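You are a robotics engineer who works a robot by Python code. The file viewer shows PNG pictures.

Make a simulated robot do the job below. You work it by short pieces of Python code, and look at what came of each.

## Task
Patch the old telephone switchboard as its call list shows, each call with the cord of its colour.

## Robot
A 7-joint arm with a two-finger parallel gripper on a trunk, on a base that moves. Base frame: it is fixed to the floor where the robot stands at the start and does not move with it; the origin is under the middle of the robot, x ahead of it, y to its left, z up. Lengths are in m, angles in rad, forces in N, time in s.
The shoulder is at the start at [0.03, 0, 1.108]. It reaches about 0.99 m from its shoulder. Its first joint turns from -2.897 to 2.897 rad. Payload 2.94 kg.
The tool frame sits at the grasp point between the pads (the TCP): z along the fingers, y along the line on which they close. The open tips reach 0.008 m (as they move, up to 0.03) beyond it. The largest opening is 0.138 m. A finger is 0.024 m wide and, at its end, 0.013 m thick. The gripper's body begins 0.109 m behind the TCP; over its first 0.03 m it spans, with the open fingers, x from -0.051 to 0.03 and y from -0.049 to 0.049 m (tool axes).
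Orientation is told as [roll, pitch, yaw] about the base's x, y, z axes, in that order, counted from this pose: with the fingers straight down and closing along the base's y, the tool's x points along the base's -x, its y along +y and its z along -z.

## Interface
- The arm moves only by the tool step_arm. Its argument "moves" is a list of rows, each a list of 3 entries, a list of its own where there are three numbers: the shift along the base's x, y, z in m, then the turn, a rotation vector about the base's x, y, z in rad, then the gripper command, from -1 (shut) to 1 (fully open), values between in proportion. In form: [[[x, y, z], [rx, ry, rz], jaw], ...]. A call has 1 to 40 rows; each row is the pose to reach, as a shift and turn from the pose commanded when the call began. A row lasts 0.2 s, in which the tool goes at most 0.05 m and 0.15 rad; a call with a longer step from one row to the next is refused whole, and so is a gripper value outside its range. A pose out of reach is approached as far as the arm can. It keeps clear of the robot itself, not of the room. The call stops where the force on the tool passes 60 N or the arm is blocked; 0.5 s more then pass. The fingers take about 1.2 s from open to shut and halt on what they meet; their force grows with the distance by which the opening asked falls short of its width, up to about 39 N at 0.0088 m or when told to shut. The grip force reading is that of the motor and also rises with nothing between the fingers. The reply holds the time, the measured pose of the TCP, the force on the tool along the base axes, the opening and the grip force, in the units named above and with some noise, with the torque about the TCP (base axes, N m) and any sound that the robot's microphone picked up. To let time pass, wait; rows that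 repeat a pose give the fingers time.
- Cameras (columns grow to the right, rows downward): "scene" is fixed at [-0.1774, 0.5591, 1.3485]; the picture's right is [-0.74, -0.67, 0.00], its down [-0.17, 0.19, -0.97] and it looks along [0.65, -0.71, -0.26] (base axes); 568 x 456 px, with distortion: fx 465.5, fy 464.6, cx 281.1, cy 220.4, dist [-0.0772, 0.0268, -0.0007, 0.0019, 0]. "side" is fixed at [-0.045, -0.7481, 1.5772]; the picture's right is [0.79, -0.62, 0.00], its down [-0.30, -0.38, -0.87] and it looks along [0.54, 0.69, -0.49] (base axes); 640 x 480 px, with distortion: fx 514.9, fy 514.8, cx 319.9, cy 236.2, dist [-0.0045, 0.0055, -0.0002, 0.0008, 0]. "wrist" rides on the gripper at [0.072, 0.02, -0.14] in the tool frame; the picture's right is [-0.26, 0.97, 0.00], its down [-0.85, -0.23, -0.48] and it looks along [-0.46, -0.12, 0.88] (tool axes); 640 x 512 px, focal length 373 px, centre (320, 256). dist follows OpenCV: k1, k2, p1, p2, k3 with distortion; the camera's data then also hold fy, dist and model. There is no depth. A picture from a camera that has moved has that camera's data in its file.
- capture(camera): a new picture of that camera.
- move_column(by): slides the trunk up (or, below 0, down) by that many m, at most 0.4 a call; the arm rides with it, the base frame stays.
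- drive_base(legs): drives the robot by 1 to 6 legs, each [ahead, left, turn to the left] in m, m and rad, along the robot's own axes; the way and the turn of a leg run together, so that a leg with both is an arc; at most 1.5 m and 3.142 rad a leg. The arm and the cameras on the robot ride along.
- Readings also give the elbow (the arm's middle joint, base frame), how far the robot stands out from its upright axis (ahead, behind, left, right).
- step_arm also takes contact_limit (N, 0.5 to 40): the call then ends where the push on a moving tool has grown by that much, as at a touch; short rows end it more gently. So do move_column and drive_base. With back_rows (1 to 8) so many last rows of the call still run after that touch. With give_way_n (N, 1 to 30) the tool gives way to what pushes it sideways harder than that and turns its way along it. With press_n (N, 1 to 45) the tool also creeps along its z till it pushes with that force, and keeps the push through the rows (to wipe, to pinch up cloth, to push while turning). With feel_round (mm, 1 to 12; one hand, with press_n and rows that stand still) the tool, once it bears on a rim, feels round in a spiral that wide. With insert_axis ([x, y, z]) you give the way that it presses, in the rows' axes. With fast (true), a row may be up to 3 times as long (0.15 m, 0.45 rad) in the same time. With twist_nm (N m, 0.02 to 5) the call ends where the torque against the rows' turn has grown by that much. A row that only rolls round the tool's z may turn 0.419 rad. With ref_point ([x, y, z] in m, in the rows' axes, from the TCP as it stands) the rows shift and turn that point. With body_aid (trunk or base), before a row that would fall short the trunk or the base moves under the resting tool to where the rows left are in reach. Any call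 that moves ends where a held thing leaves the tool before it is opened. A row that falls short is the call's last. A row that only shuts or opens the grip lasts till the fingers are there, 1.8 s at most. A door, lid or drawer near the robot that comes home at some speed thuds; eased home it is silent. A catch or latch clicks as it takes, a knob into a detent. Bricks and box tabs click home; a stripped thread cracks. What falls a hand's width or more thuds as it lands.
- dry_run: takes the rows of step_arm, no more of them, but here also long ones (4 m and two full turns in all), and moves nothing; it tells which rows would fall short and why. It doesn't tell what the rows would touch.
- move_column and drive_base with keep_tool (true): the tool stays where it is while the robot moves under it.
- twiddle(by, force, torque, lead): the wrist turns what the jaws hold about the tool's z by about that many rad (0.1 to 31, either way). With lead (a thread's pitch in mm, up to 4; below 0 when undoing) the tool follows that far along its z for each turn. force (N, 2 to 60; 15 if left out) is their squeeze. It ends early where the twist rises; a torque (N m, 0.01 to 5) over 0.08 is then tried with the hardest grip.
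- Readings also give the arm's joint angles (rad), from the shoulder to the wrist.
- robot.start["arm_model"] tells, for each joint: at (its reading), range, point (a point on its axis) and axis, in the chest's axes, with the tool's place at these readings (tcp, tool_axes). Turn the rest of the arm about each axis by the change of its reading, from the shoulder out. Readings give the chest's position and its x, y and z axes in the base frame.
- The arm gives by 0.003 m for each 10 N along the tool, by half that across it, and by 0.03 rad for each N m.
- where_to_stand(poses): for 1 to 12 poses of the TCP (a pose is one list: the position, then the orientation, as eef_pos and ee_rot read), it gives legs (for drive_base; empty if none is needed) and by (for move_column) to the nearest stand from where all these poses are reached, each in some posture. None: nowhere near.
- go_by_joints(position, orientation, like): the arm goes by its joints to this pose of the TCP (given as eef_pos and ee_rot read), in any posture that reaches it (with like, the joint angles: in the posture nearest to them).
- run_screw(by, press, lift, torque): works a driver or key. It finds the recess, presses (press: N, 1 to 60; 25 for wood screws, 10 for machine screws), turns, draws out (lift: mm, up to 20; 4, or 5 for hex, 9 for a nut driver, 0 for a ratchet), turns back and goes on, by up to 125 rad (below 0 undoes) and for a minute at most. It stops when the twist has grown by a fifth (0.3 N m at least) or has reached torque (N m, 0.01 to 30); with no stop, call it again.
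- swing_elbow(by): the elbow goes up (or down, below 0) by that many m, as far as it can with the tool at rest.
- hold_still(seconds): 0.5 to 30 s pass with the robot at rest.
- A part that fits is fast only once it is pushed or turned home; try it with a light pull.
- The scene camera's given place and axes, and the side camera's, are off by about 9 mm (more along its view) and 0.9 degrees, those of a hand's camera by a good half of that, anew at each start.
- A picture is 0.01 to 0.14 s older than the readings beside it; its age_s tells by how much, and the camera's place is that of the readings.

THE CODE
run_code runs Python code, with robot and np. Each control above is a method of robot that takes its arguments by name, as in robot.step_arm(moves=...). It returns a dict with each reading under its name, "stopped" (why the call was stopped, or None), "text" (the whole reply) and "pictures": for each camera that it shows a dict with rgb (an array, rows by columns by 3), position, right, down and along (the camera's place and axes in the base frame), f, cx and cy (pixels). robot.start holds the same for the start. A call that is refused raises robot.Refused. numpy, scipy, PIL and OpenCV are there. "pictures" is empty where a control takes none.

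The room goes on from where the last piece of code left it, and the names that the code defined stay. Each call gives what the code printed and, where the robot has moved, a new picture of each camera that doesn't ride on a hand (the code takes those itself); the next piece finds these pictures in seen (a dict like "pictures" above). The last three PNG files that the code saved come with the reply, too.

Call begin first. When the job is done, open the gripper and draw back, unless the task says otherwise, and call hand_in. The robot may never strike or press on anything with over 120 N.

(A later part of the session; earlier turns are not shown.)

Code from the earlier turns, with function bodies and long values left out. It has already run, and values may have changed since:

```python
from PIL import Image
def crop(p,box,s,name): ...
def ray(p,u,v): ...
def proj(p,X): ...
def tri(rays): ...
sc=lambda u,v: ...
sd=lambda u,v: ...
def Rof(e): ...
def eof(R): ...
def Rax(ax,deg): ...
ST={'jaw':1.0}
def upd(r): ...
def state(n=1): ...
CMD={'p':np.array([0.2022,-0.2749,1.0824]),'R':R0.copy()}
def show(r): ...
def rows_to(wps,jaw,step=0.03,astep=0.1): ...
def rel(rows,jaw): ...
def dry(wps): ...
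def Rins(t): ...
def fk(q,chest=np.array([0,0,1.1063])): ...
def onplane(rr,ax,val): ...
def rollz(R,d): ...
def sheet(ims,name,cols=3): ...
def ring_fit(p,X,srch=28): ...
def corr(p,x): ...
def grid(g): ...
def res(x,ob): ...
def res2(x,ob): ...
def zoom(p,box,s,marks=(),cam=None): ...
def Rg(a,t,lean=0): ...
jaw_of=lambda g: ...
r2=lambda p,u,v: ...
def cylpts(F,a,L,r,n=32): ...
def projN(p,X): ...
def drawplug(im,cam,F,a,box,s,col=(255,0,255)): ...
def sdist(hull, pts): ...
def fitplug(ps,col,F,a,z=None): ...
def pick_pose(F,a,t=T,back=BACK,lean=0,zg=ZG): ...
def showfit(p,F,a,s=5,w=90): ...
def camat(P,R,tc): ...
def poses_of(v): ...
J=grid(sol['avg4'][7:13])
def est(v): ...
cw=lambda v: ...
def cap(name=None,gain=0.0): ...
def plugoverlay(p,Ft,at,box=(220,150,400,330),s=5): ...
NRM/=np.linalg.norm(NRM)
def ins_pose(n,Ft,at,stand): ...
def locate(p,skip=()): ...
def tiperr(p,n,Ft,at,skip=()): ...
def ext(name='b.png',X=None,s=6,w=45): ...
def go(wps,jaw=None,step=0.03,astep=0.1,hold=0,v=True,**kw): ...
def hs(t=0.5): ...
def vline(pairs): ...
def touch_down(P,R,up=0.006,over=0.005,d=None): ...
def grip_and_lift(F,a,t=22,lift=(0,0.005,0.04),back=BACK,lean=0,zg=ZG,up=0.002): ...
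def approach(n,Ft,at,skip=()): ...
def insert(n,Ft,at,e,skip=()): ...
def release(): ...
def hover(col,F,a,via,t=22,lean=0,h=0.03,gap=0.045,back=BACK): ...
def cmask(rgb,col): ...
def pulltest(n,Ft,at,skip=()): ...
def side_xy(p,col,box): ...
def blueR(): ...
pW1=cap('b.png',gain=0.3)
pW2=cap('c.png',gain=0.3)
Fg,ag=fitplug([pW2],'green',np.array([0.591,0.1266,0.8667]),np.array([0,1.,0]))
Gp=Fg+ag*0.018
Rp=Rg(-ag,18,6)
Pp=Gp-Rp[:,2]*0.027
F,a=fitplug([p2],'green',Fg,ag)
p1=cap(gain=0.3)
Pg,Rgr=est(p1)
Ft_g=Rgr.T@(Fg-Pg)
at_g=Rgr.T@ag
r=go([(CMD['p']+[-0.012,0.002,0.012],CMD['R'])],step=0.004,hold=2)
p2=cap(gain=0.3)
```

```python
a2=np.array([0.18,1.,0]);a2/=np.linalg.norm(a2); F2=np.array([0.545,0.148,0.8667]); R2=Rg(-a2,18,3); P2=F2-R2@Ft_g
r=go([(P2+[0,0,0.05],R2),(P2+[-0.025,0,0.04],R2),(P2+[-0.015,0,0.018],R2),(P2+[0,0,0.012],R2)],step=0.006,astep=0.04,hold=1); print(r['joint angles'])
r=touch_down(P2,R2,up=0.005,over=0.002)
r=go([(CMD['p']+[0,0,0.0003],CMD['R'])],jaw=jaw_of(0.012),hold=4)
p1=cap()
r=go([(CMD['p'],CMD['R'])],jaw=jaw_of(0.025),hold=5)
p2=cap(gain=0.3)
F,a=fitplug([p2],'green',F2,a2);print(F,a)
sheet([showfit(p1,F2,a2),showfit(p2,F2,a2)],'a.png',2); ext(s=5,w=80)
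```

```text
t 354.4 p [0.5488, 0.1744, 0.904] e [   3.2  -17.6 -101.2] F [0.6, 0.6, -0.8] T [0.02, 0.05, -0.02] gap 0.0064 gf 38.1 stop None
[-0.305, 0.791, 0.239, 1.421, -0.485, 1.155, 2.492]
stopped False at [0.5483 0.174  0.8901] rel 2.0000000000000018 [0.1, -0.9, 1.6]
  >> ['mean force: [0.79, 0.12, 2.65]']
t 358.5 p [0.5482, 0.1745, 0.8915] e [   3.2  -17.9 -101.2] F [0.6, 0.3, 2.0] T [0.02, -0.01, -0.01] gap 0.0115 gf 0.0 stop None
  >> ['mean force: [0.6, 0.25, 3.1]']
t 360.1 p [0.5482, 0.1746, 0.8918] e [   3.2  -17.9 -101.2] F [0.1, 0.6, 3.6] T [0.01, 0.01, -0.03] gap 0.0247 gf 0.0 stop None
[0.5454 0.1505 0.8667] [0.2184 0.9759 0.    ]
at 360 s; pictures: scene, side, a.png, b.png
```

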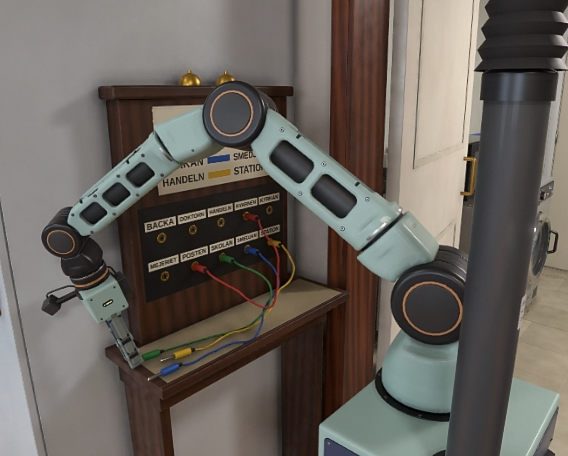

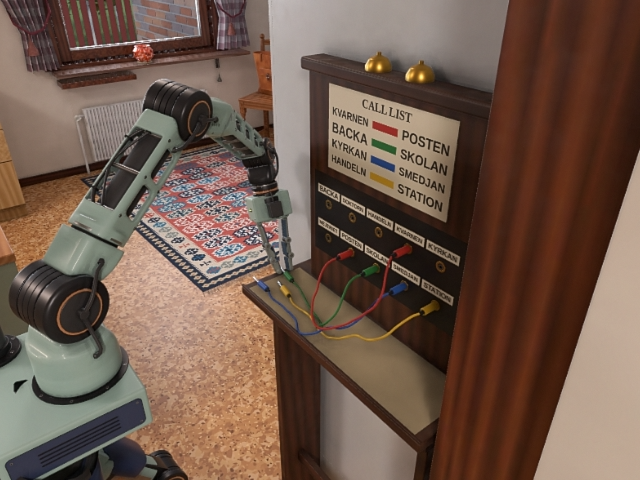

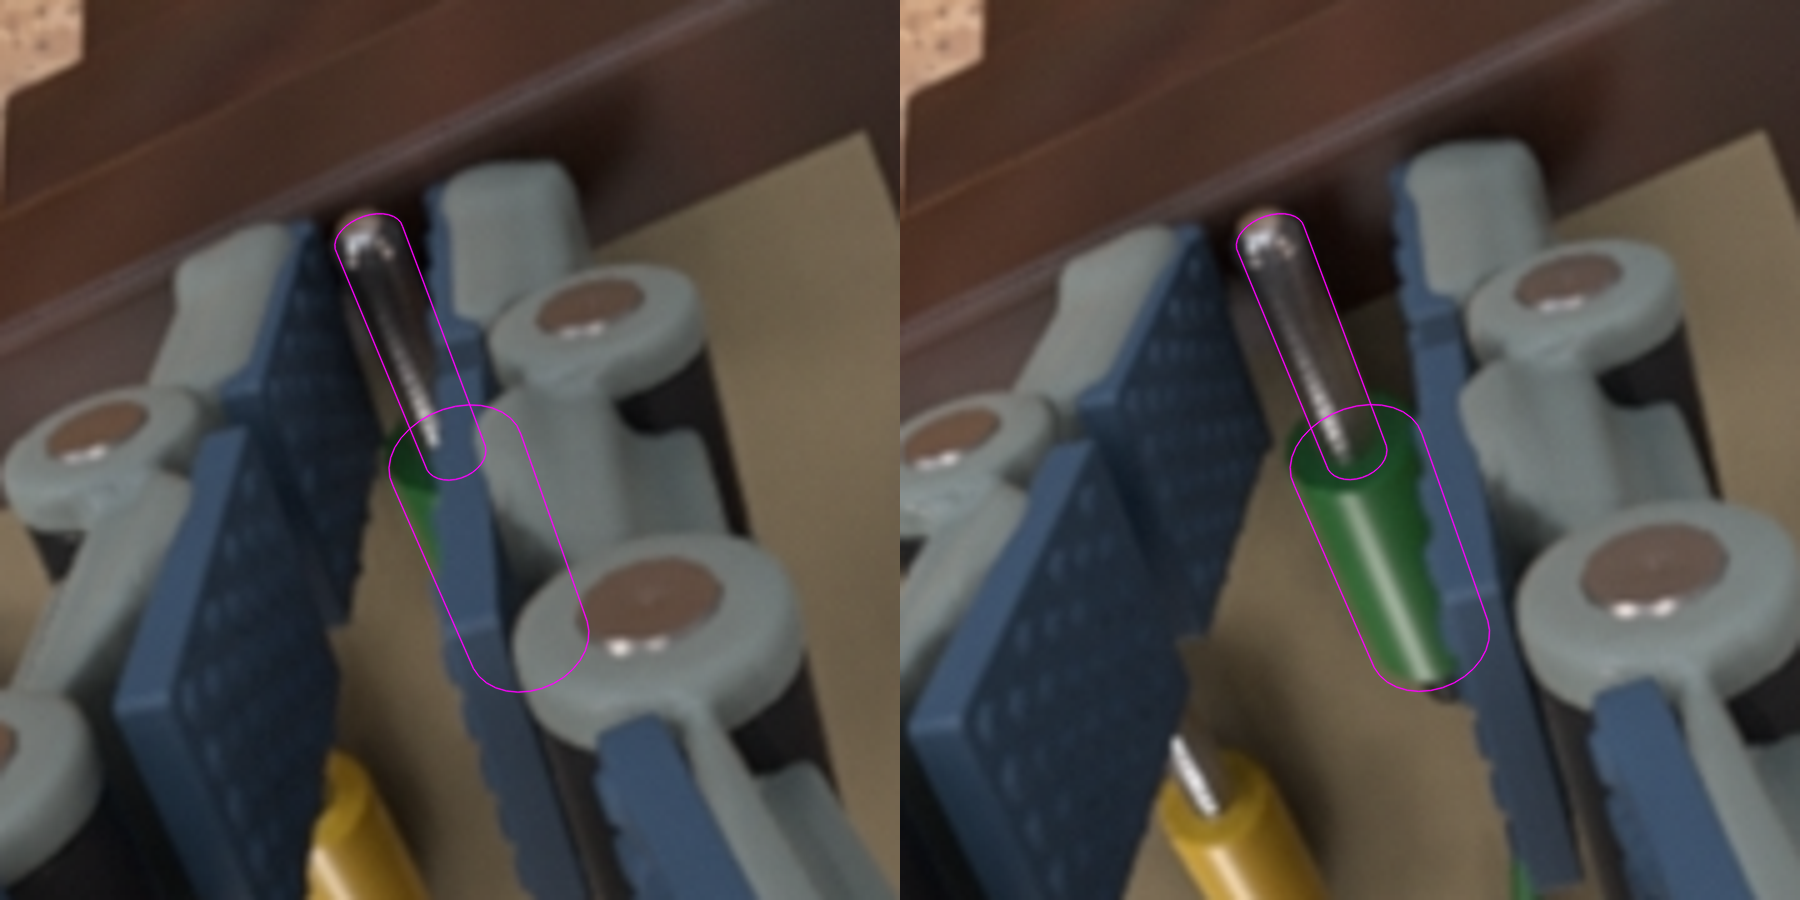

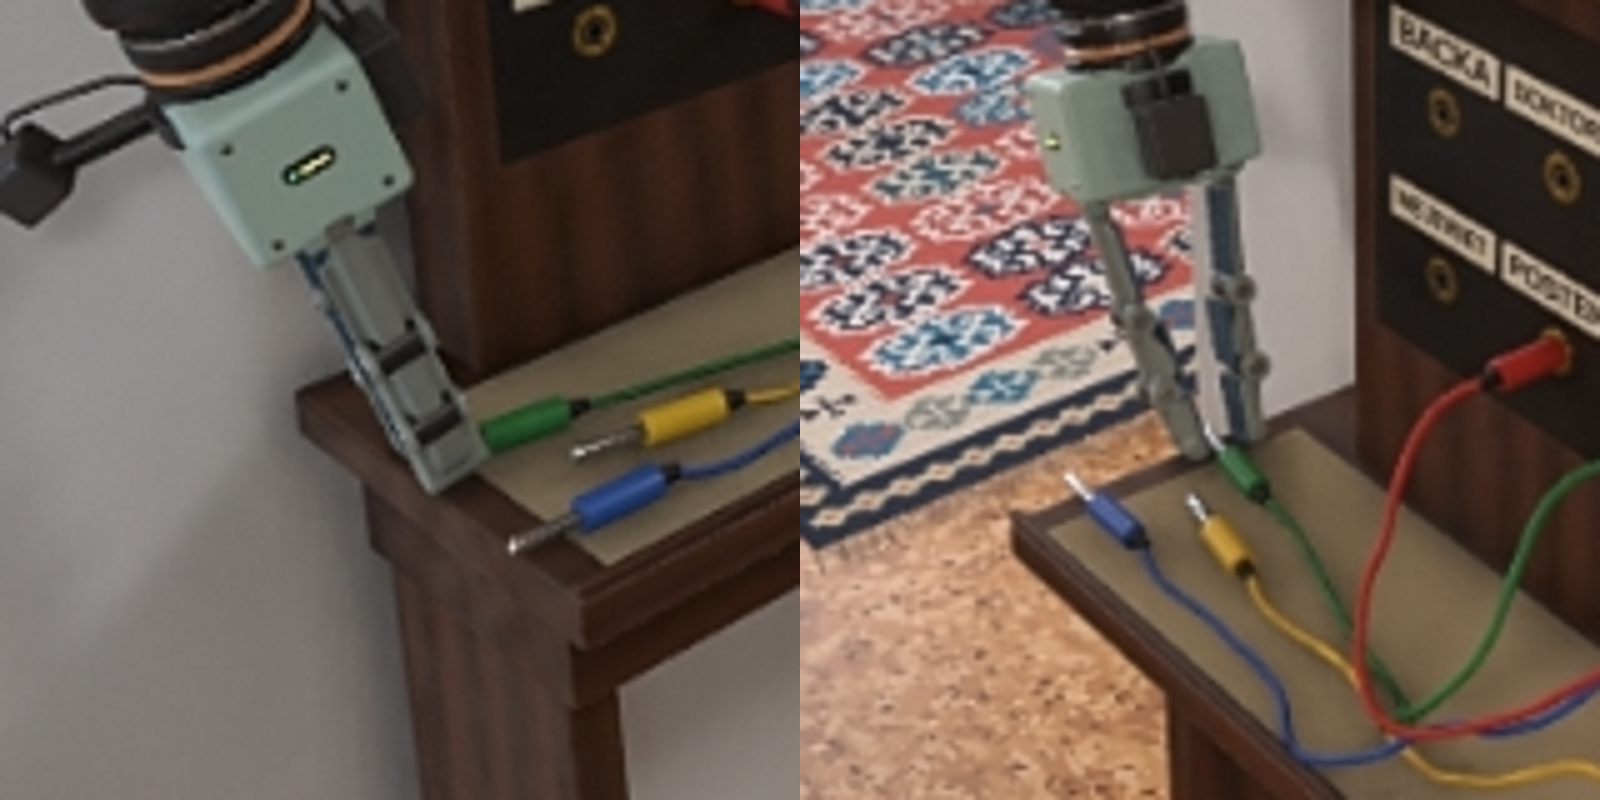

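```python
r=go([(CMD['p']+[0,0.005,0.04],CMD['R'])],step=0.006,hold=1)
F,a=hover('green',np.array([0.545,0.149,0.8667]),(0.2,1,0),[((0.49,0.19,1.0),Rg((0.3,-1,0),15)),((0.48,0.16,1.03),Rg((1,0,0),15)),((0.50,0.125,1.0),Rg((0.3,1,0),22))],gap=0.03)
ext(s=4,w=100)
print(fk(ST['r']['joint angles'],np.array(ST['r']['chest position']))[2])
```

```text
t 361.8 p [0.5472, 0.1774, 0.9287] e [   3.2  -17.9 -101.2] F [0.3, 0.5, -0.3] T [-0.03, -0.02, 0.01] gap 0.0247 gf 0.1 stop None
[0.545  0.1493 0.8667] [0.1616 0.9869 0.    ]
  >> ['mean force: [0.03, 0.02, 0.14]']
t 370.6 p [0.5398, 0.1223, 0.9231] e [  0.  -21.9  80.7] F [0.4, -0.2, 0.0] T [0.0, 0.02, 0.01] gap 0.0294 gf 0.1 stop None
[0.644, 0.798, 0.962, 1.78, -0.382, 0.754, -1.031]
[0.5447 0.149  0.8667] [0.1641 0.9864 0.    ] (array([0.5444, 0.1489, 0.8667]), array([0.1632, 0.9866, 0.    ]))
[[ 0.0301 -0.0003  0.9669]
 [ 0.0301 -0.0003  1.1069]
 [ 0.092  -0.0467  1.1824]
 [ 0.264  -0.1408  1.3442]
 [ 0.3645 -0.0967  1.3035]
 [ 0.5252  0.0215  1.1737]
 [ 0.5293  0.0474  1.1088]]
at 371 s; pictures: scene, side, a.png, b.png
```

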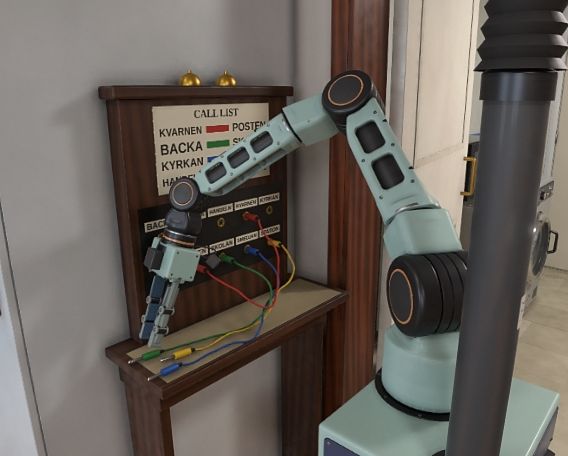

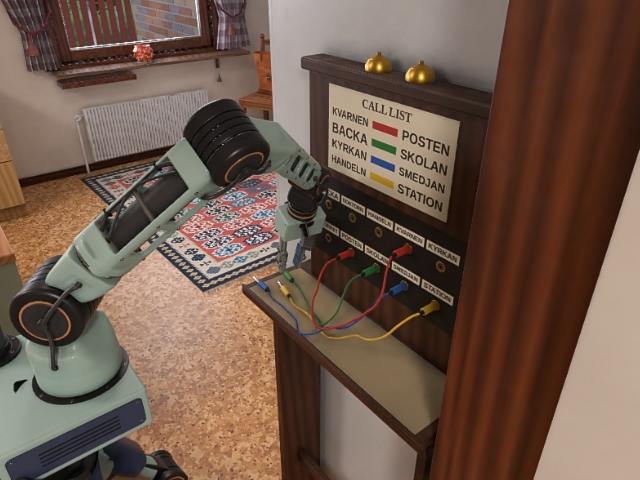

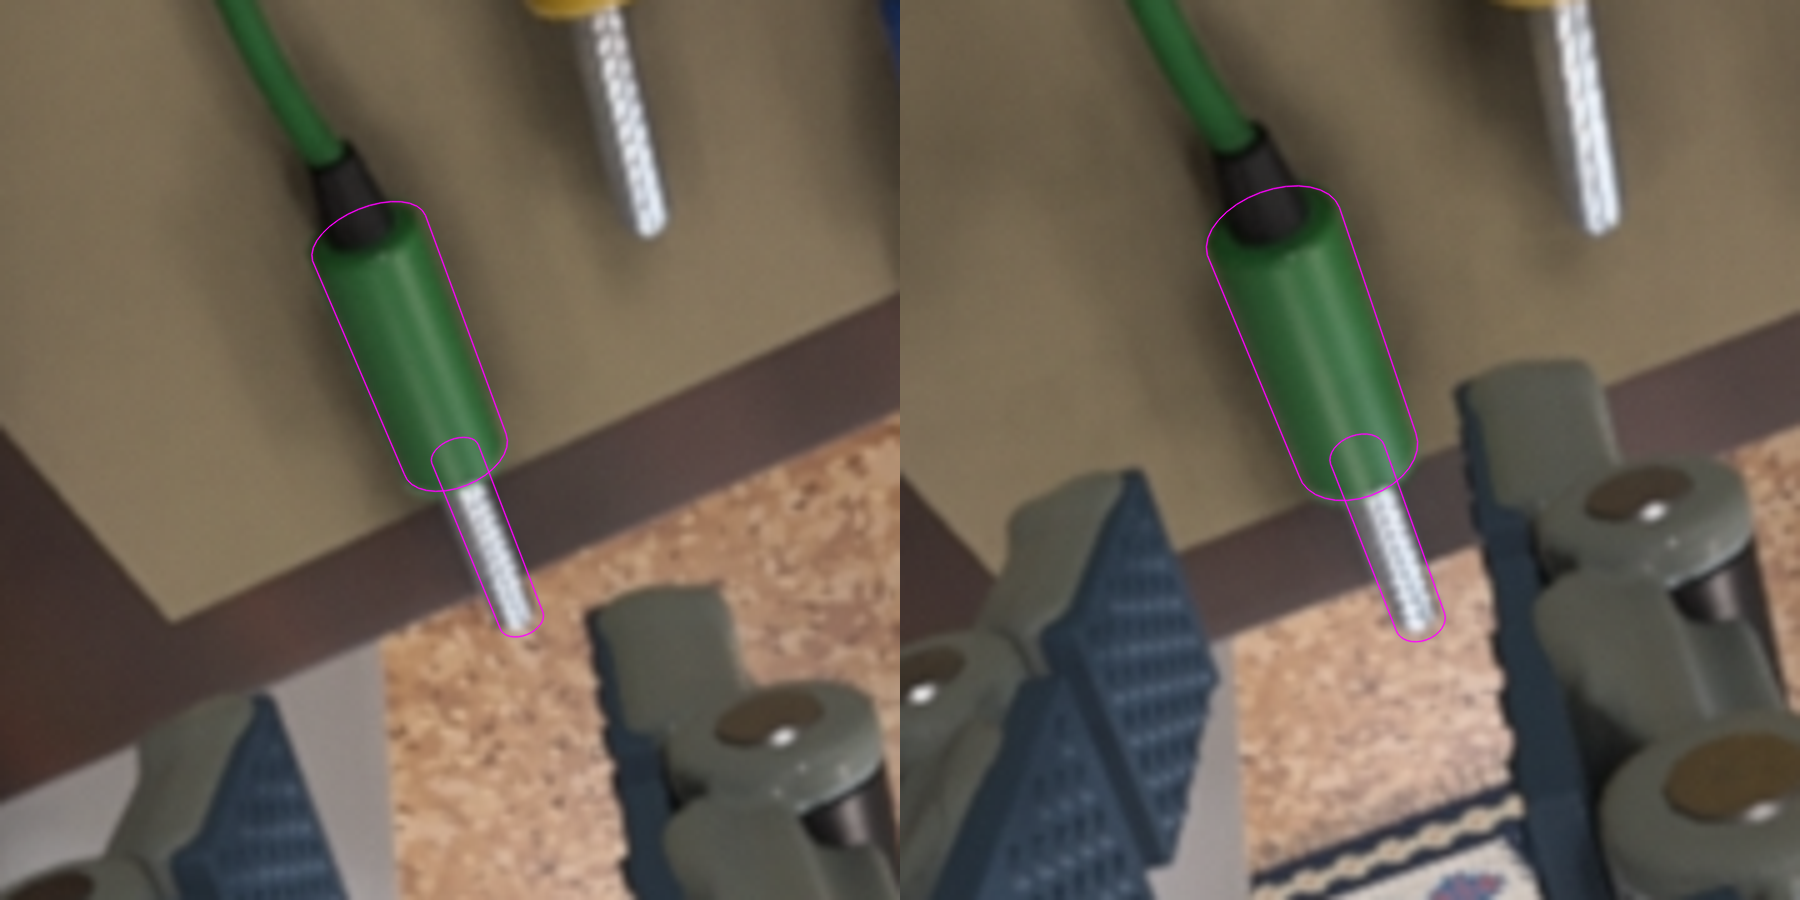

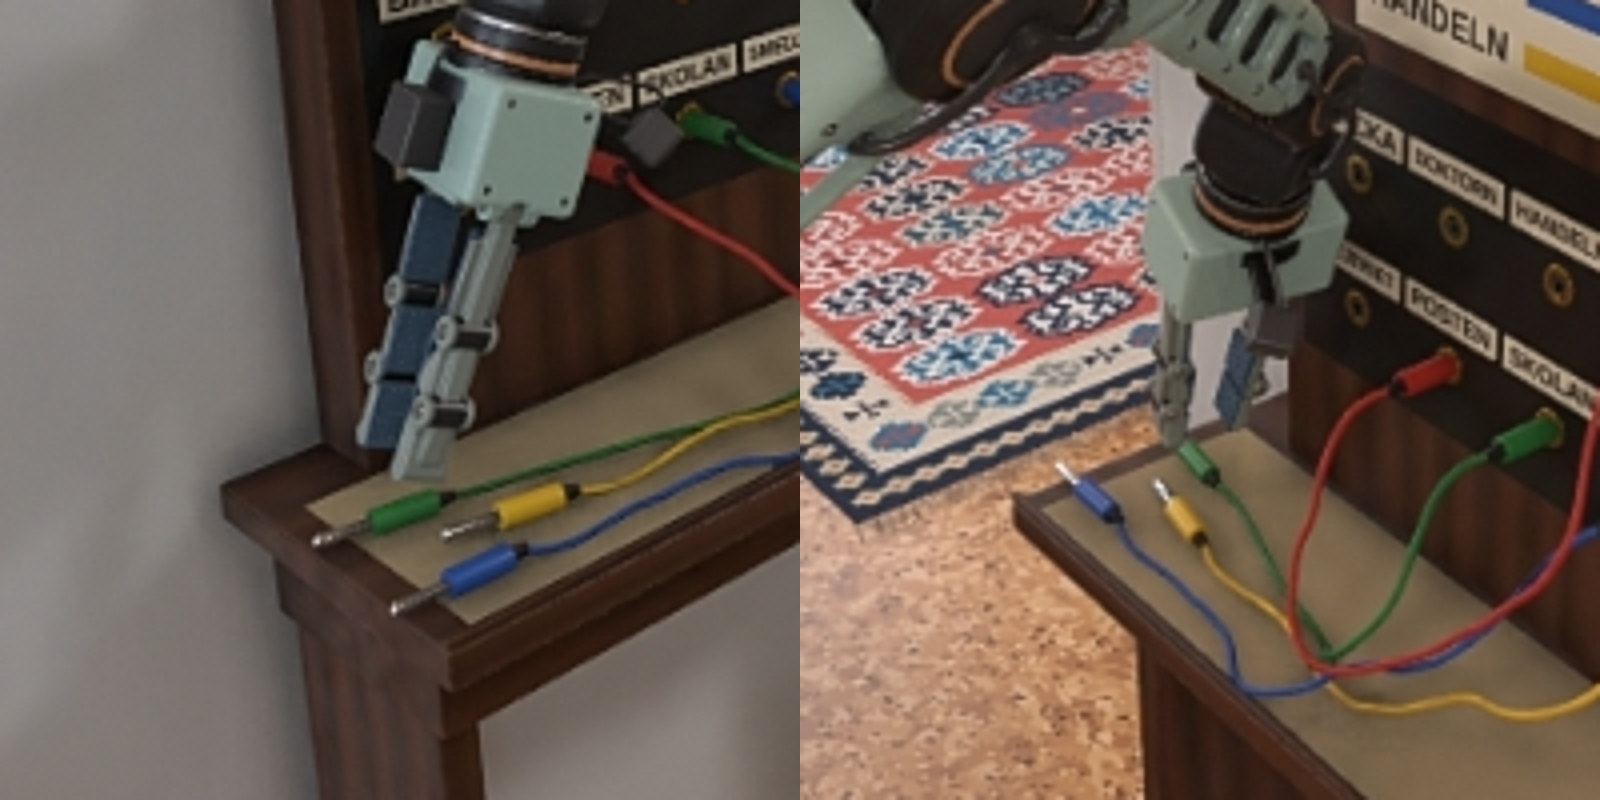

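```python
a3=np.array([0.22,0.975,0]);a3/=np.linalg.norm(a3); F3=F-a*0.017+a3*0.017
P,R=pick_pose(F3,a3)
r=go([(P+[0,0,0.017],R)],jaw=jaw_of(0.0225),step=0.004,hold=2)
Ft,at=grip_and_lift(F3,a3,up=0.005,lift=(-0.01,-0.003,0.04))
import shutil; shutil.copy('a.png','c.png')
Pi,Ri=ins_pose('BACKA',Ft,at,0.02); print(Pi)
wp=[((0.515,0.11,1.0),Rg((0.4,1,0),22)),((0.505,0.085,1.08),Rg((1,0.7,0),22)),(Pi+[-0.005,0.005,0],Ri),(Pi,Ri)]
if ST['r']['finger_gap']>0.012:
    r=go(wp,step=0.012,astep=0.06,hold=2); print(r['elbow'],r['joint angles'])
    e=approach('BACKA',Ft,at)
```

```text
>> ['mean force: [0.13, 0.42, -0.2]']
t 371.9 p [0.5393, 0.1228, 0.9096] e [  0.2 -21.9  77.5] F [-0.1, -0.1, -0.1] T [0.0, 0.03, 0.0] gap 0.0228 gf 0.1 stop None
stopped True at [0.5397 0.1225 0.8916] rel -0.04948356005762822 [-0.2, 0.0, 0.8]
  >> ['mean force: [-0.09, -0.13, -0.19]']
t 376.8 p [0.5399, 0.1225, 0.8925] e [  0.1 -21.9  77.4] F [0.6, 0.9, -0.2] T [0.0, 0.0, -0.02] gap 0.0139 gf 39.0 stop None
Ft [-0.0159  0.      0.033 ] at [-0.9274  0.      0.374 ]
  >> ['mean force: [0.2, -0.16, 0.11]']
t 378.4 p [0.5288, 0.1199, 0.9316] e [  0.1 -21.9  77.4] F [-0.2, 0.9, 0.3] T [0.02, -0.01, -0.01] gap 0.0139 gf 39.2 stop None
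[0.521  0.049  1.1041]
  >> ['mean force: [-0.06, -0.16, -0.38]']
t 384.5 p [0.5209, 0.0483, 1.1059] e [ -0.1 -21.9  -0.1] F [-0.6, 0.5, 0.0] T [-0.03, 0.03, -0.01] gap 0.0139 gf 38.9 stop None
[0.0911, -0.0177, 1.4646] [0.735, 0.105, 0.918, 1.913, -0.208, 0.798, 0.286]
rings ['HANDELN'] corr [-0.2695 -0.363   0.0976] [-0.0127 -0.0341 -0.0192]
tip-jack mm [-20.0469  -0.6638   0.4893] axis [ 1.     -0.0034 -0.0003]
rings ['HANDELN'] corr [-0.2201 -0.1222 -0.1608] [ 0.0118 -0.0343 -0.0122]
tip-jack mm [-5.3156  0.4819 -0.9427] axis [ 1.     -0.003   0.0006]
at 385 s; pictures: scene, side, c.png, b.png, a.png
```

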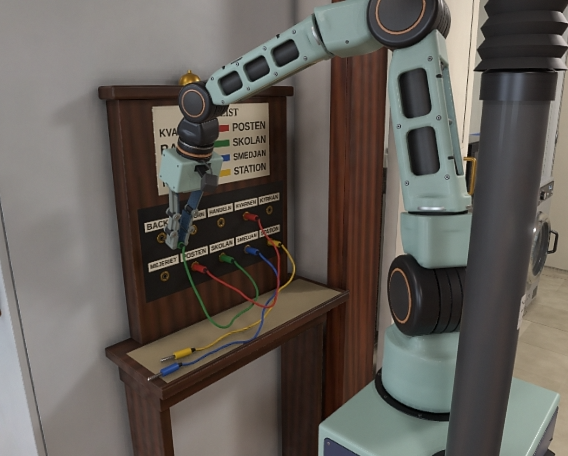

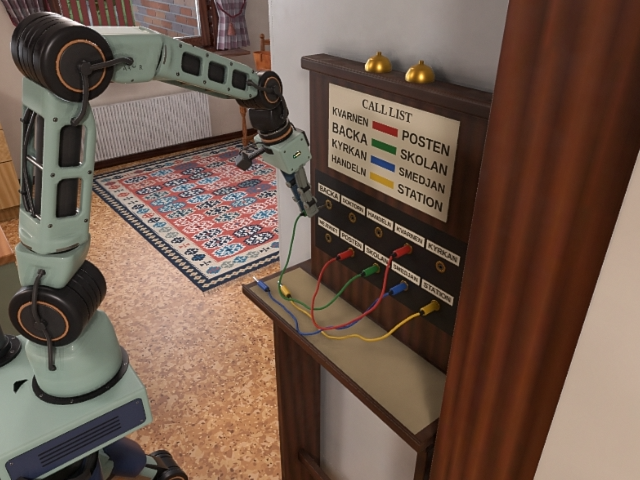

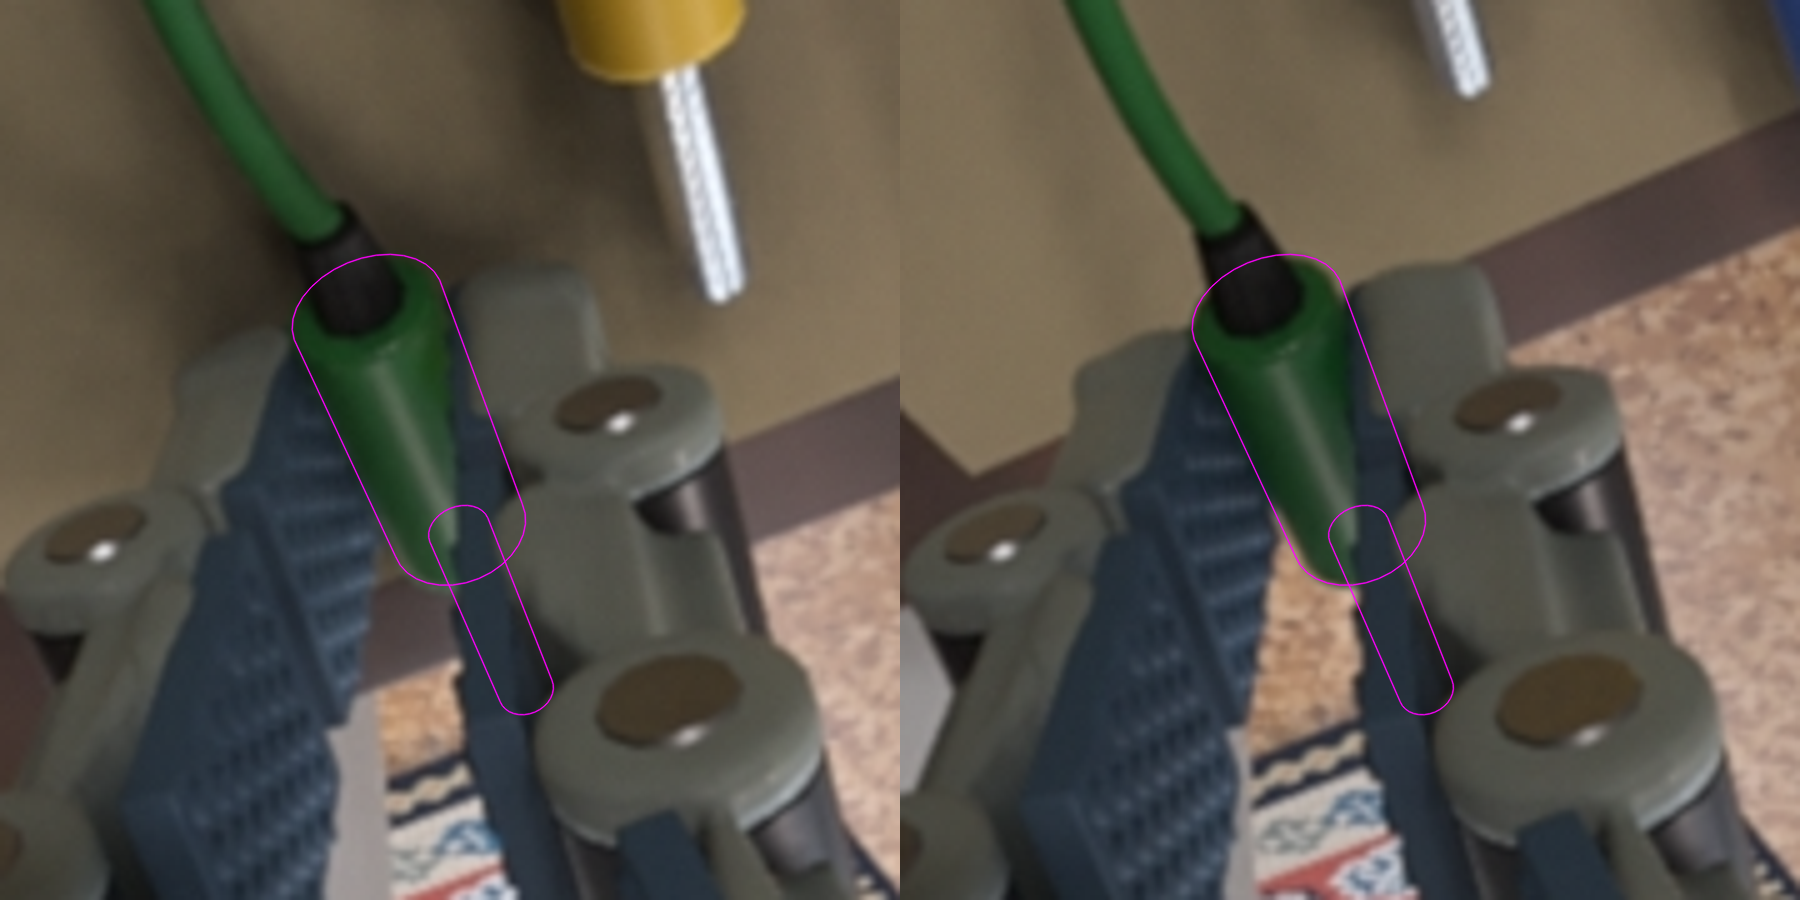

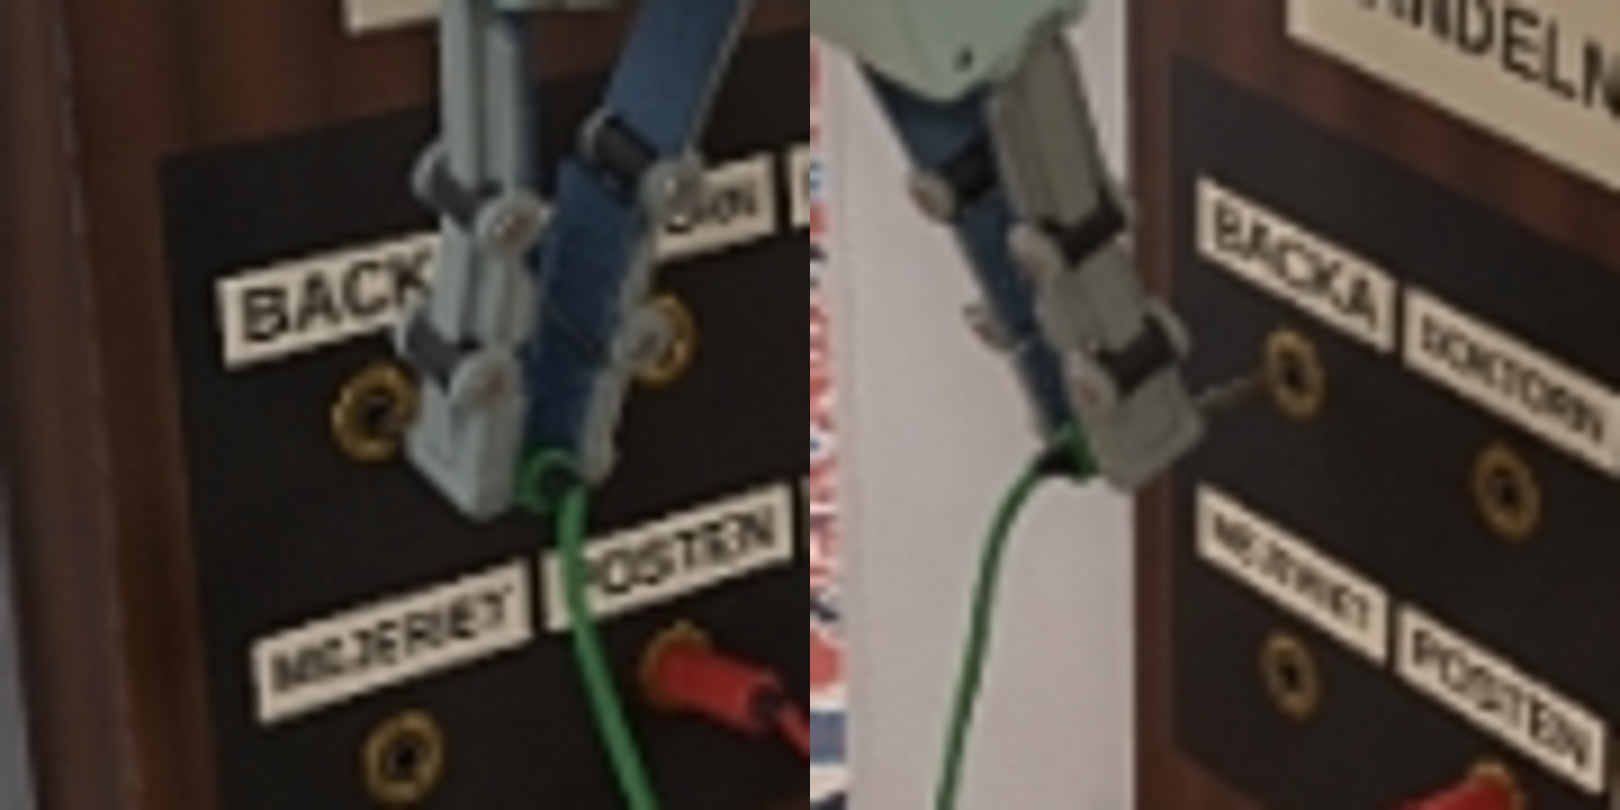

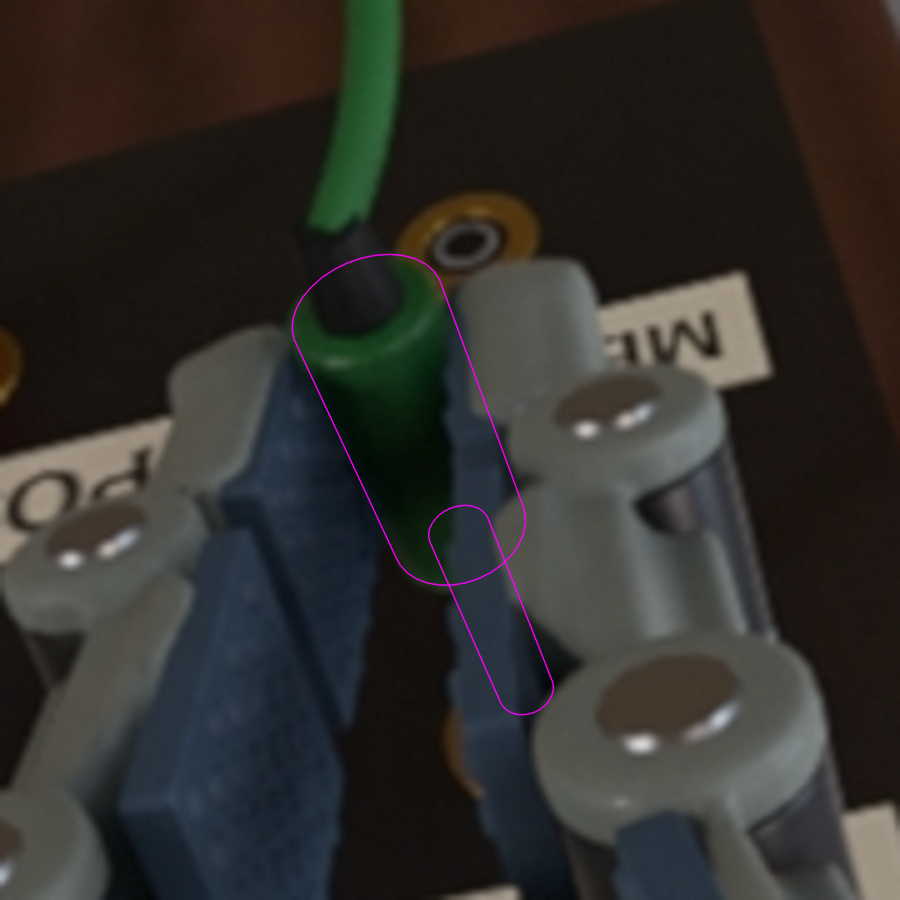

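```python
def pulltest(n,Ft,at,skip=()):
    r=go([(CMD['p']-NRM*0.009,CMD['R'])],step=0.001,hold=3)
    p=cap(); tiperr(p,n,Ft,at,skip)
    r=go([(CMD['p']+NRM*0.003,CMD['R'])],step=0.001,hold=2)
e[0]+=0.0007
ok=insert('BACKA',Ft,at,e)
if ok: pulltest('BACKA',Ft,at)
ext(X=J['BACKA']-[0.02,0,0],s=9)
```

```text
t 388.2 p [0.5485, 0.05, 1.1046] e [ -0.2 -21.9  -0.2] F [0.4, -1.2, 0.3] T [-0.02, 0.04, -0.05] gap 0.0139 gf 39.0 stop None
depth 0.008384299435705955
t 390.0 p [0.5579, 0.0494, 1.1042] e [ -0.3 -21.7  -0.2] F [-5.0, -1.3, 0.3] T [-0.05, 0.09, -0.1] gap 0.0136 gf 39.1 stop None
depth 0.020384203436857984
  >> ['heard: snap']
t 392.5 p [0.5707, 0.049, 1.1044] e [ -0.3 -21.3  -0.2] F [-13.2, -2.2, 0.1] T [-0.02, 0.26, -0.08] gap 0.014 gf 39.0 stop None
depth 0.036499871075174606
t 393.0 p [0.5707, 0.049, 1.1044] e [ -0.3 -21.3  -0.2] F [-14.3, -1.1, 0.6] T [-0.04, 0.19, -0.06] gap 0.014 gf 39.5 stop None
rings ['DOKTORN', 'HANDELN'] corr [-1.4783 -0.2215  0.0081] [-0.1141 -0.0501 -0.0541]
tip-jack mm [29.4669 -0.4518 -0.4287] axis [ 0.9999 -0.0062 -0.0099]
  >> ['mean force: [5.68, -0.81, -2.74]']
t 395.7 p [0.5712, 0.0504, 1.1049] e [ -0.1 -22.1  -0.2] F [5.6, -0.5, -3.4] T [-0.02, 0.01, -0.04] gap 0.014 gf 39.3 stop None
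rings ['DOKTORN', 'HANDELN'] corr [-0.781   0.046  -0.5485] [-0.0319 -0.058   0.0163]
tip-jack mm [29.0031 -0.0766  0.0811] axis [ 1.     -0.0036  0.0028]
  >> ['mean force: [-0.13, -0.65, -2.48]']
t 397.0 p [0.5713, 0.0504, 1.1051] e [ -0.1 -21.8  -0.1] F [0.5, -0.2, -2.3] T [0.0, 0.09, -0.01] gap 0.014 gf 39.3 stop None
at 397 s; pictures: scene, side, a.png, b.png
```

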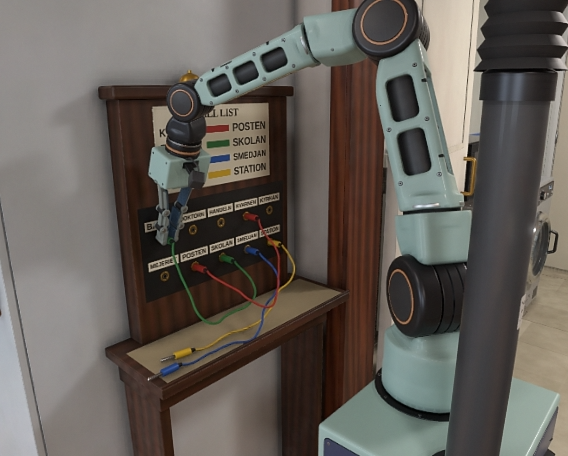

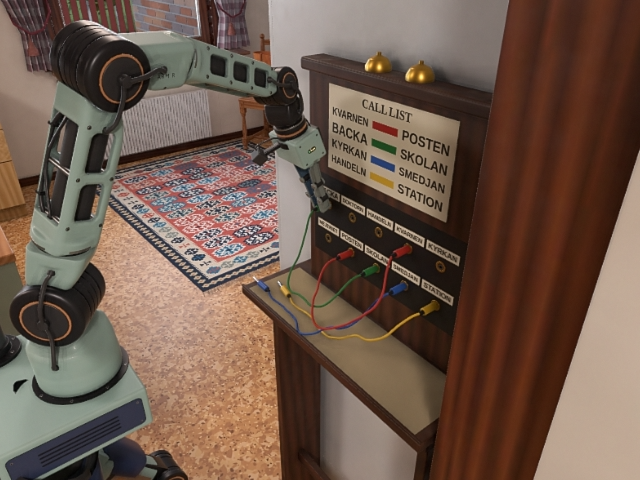

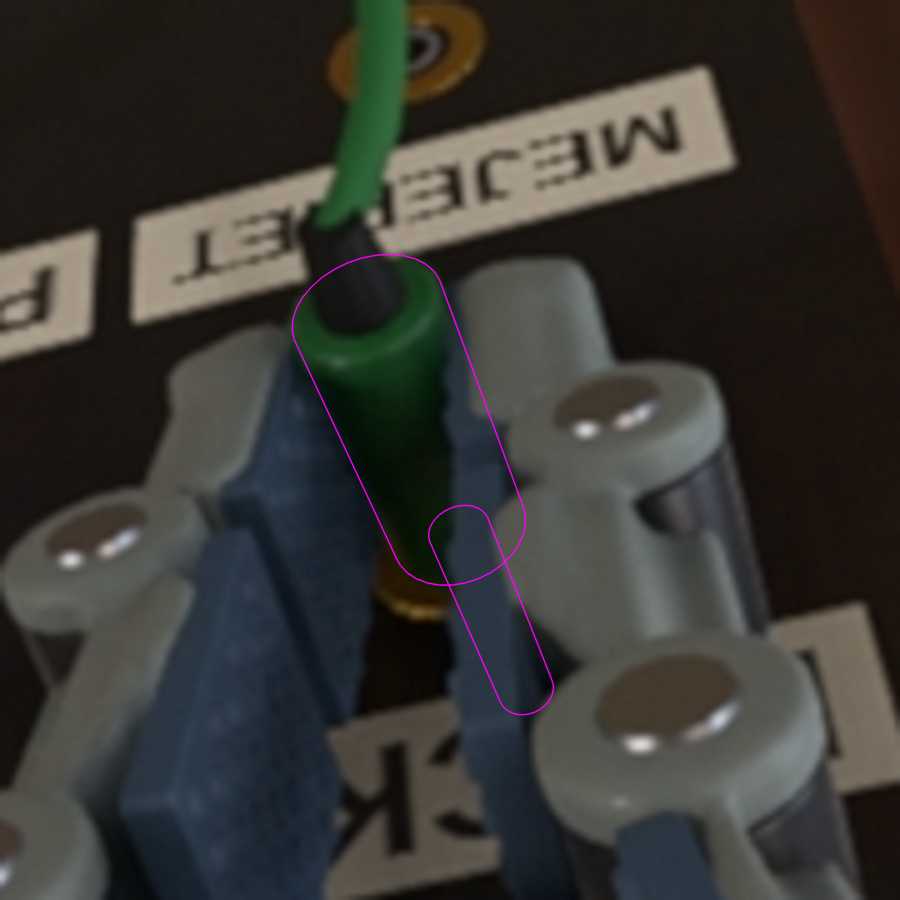

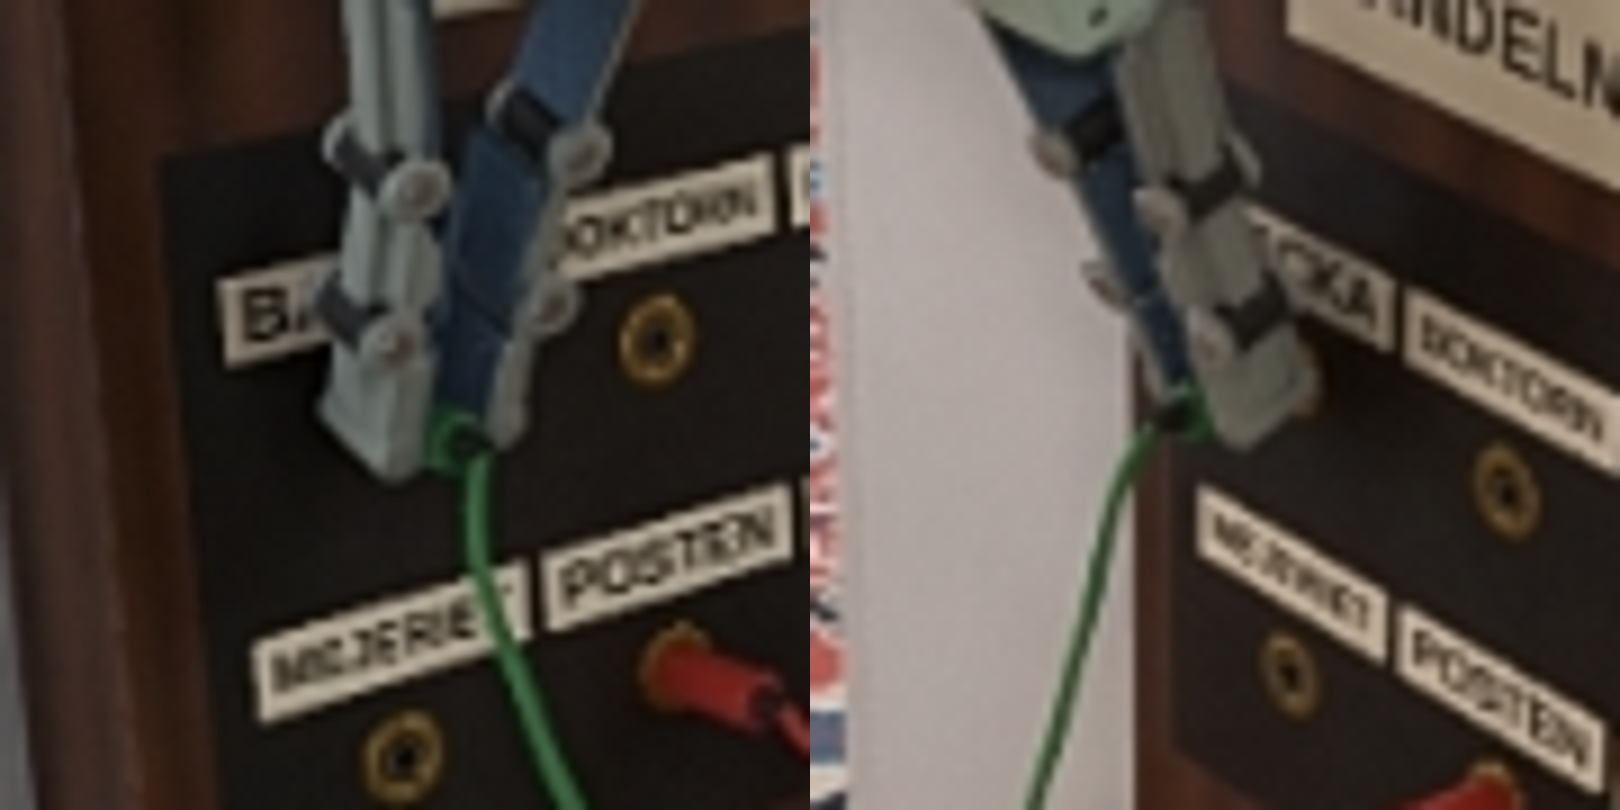

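```python
def rehome():
    r=go([(CMD['p']+NRM*0.005,CMD['R'])],step=0.001,hold=2)
    r=go([(CMD['p']-NRM*0.004,CMD['R'])],step=0.002,hold=1)
rehome(); release()
r=go([((0.44,0.02,1.13),Rg((1,0.3,0),3))],jaw=1,hold=2)
pS=cap('c.png',gain=0.3)
F,a=hover('blue',np.array([0.47,0.155,0.8667]),(0.03,1,0),[((0.45,0.12,1.05),Rg((0.2,1,0),20))],gap=0.035)
```

```text
>> ['mean force: [-10.23, 0.03, -1.39]']
t 398.5 p [0.5715, 0.0505, 1.1054] e [ -0.2 -21.4  -0.1] F [-10.2, -0.4, -0.7] T [0.01, 0.22, -0.04] gap 0.014 gf 38.8 stop None
t 399.4 p [0.5714, 0.0505, 1.1052] e [ -0.2 -21.6  -0.1] F [-3.7, 0.1, -0.8] T [-0.02, 0.17, 0.01] gap 0.014 gf 38.3 stop None
  >> ['mean force: [-0.11, 0.14, -0.32]']
t 403.5 p [0.5107, 0.0493, 1.1656] e [  0.1 -22.   -0.1] F [-0.4, 0.3, 0.0] T [0.02, 0.0, 0.02] gap 0.0314 gf 0.3 stop None
  >> ['mean force: [-0.46, -0.61, -0.21]']
t 405.0 p [0.4381, 0.02, 1.1303] e [ 0.1 -3.  16.6] F [-0.3, -0.2, 0.1] T [0.02, 0.01, 0.02] gap 0.1376 gf 0.0 stop None
[0.4714 0.1547 0.8667] [0.0227 0.9997 0.    ]
  >> ['mean force: [0.13, 0.08, -0.18]']
t 410.4 p [0.4712, 0.1274, 0.922] e [ -0.1 -22.1  88.6] F [-0.3, -0.5, 0.1] T [0.0, 0.0, -0.01] gap 0.035 gf 0.0 stop None
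[0.654, 0.627, 0.894, 1.993, -0.15, 0.668, -1.309]
[0.4718 0.1545 0.8667] [0.0229 0.9997 0.    ] (array([0.4722, 0.1543, 0.8667]), array([0.0233, 0.9997, 0.    ]))
at 410 s; pictures: scene, side, c.png, a.png
```

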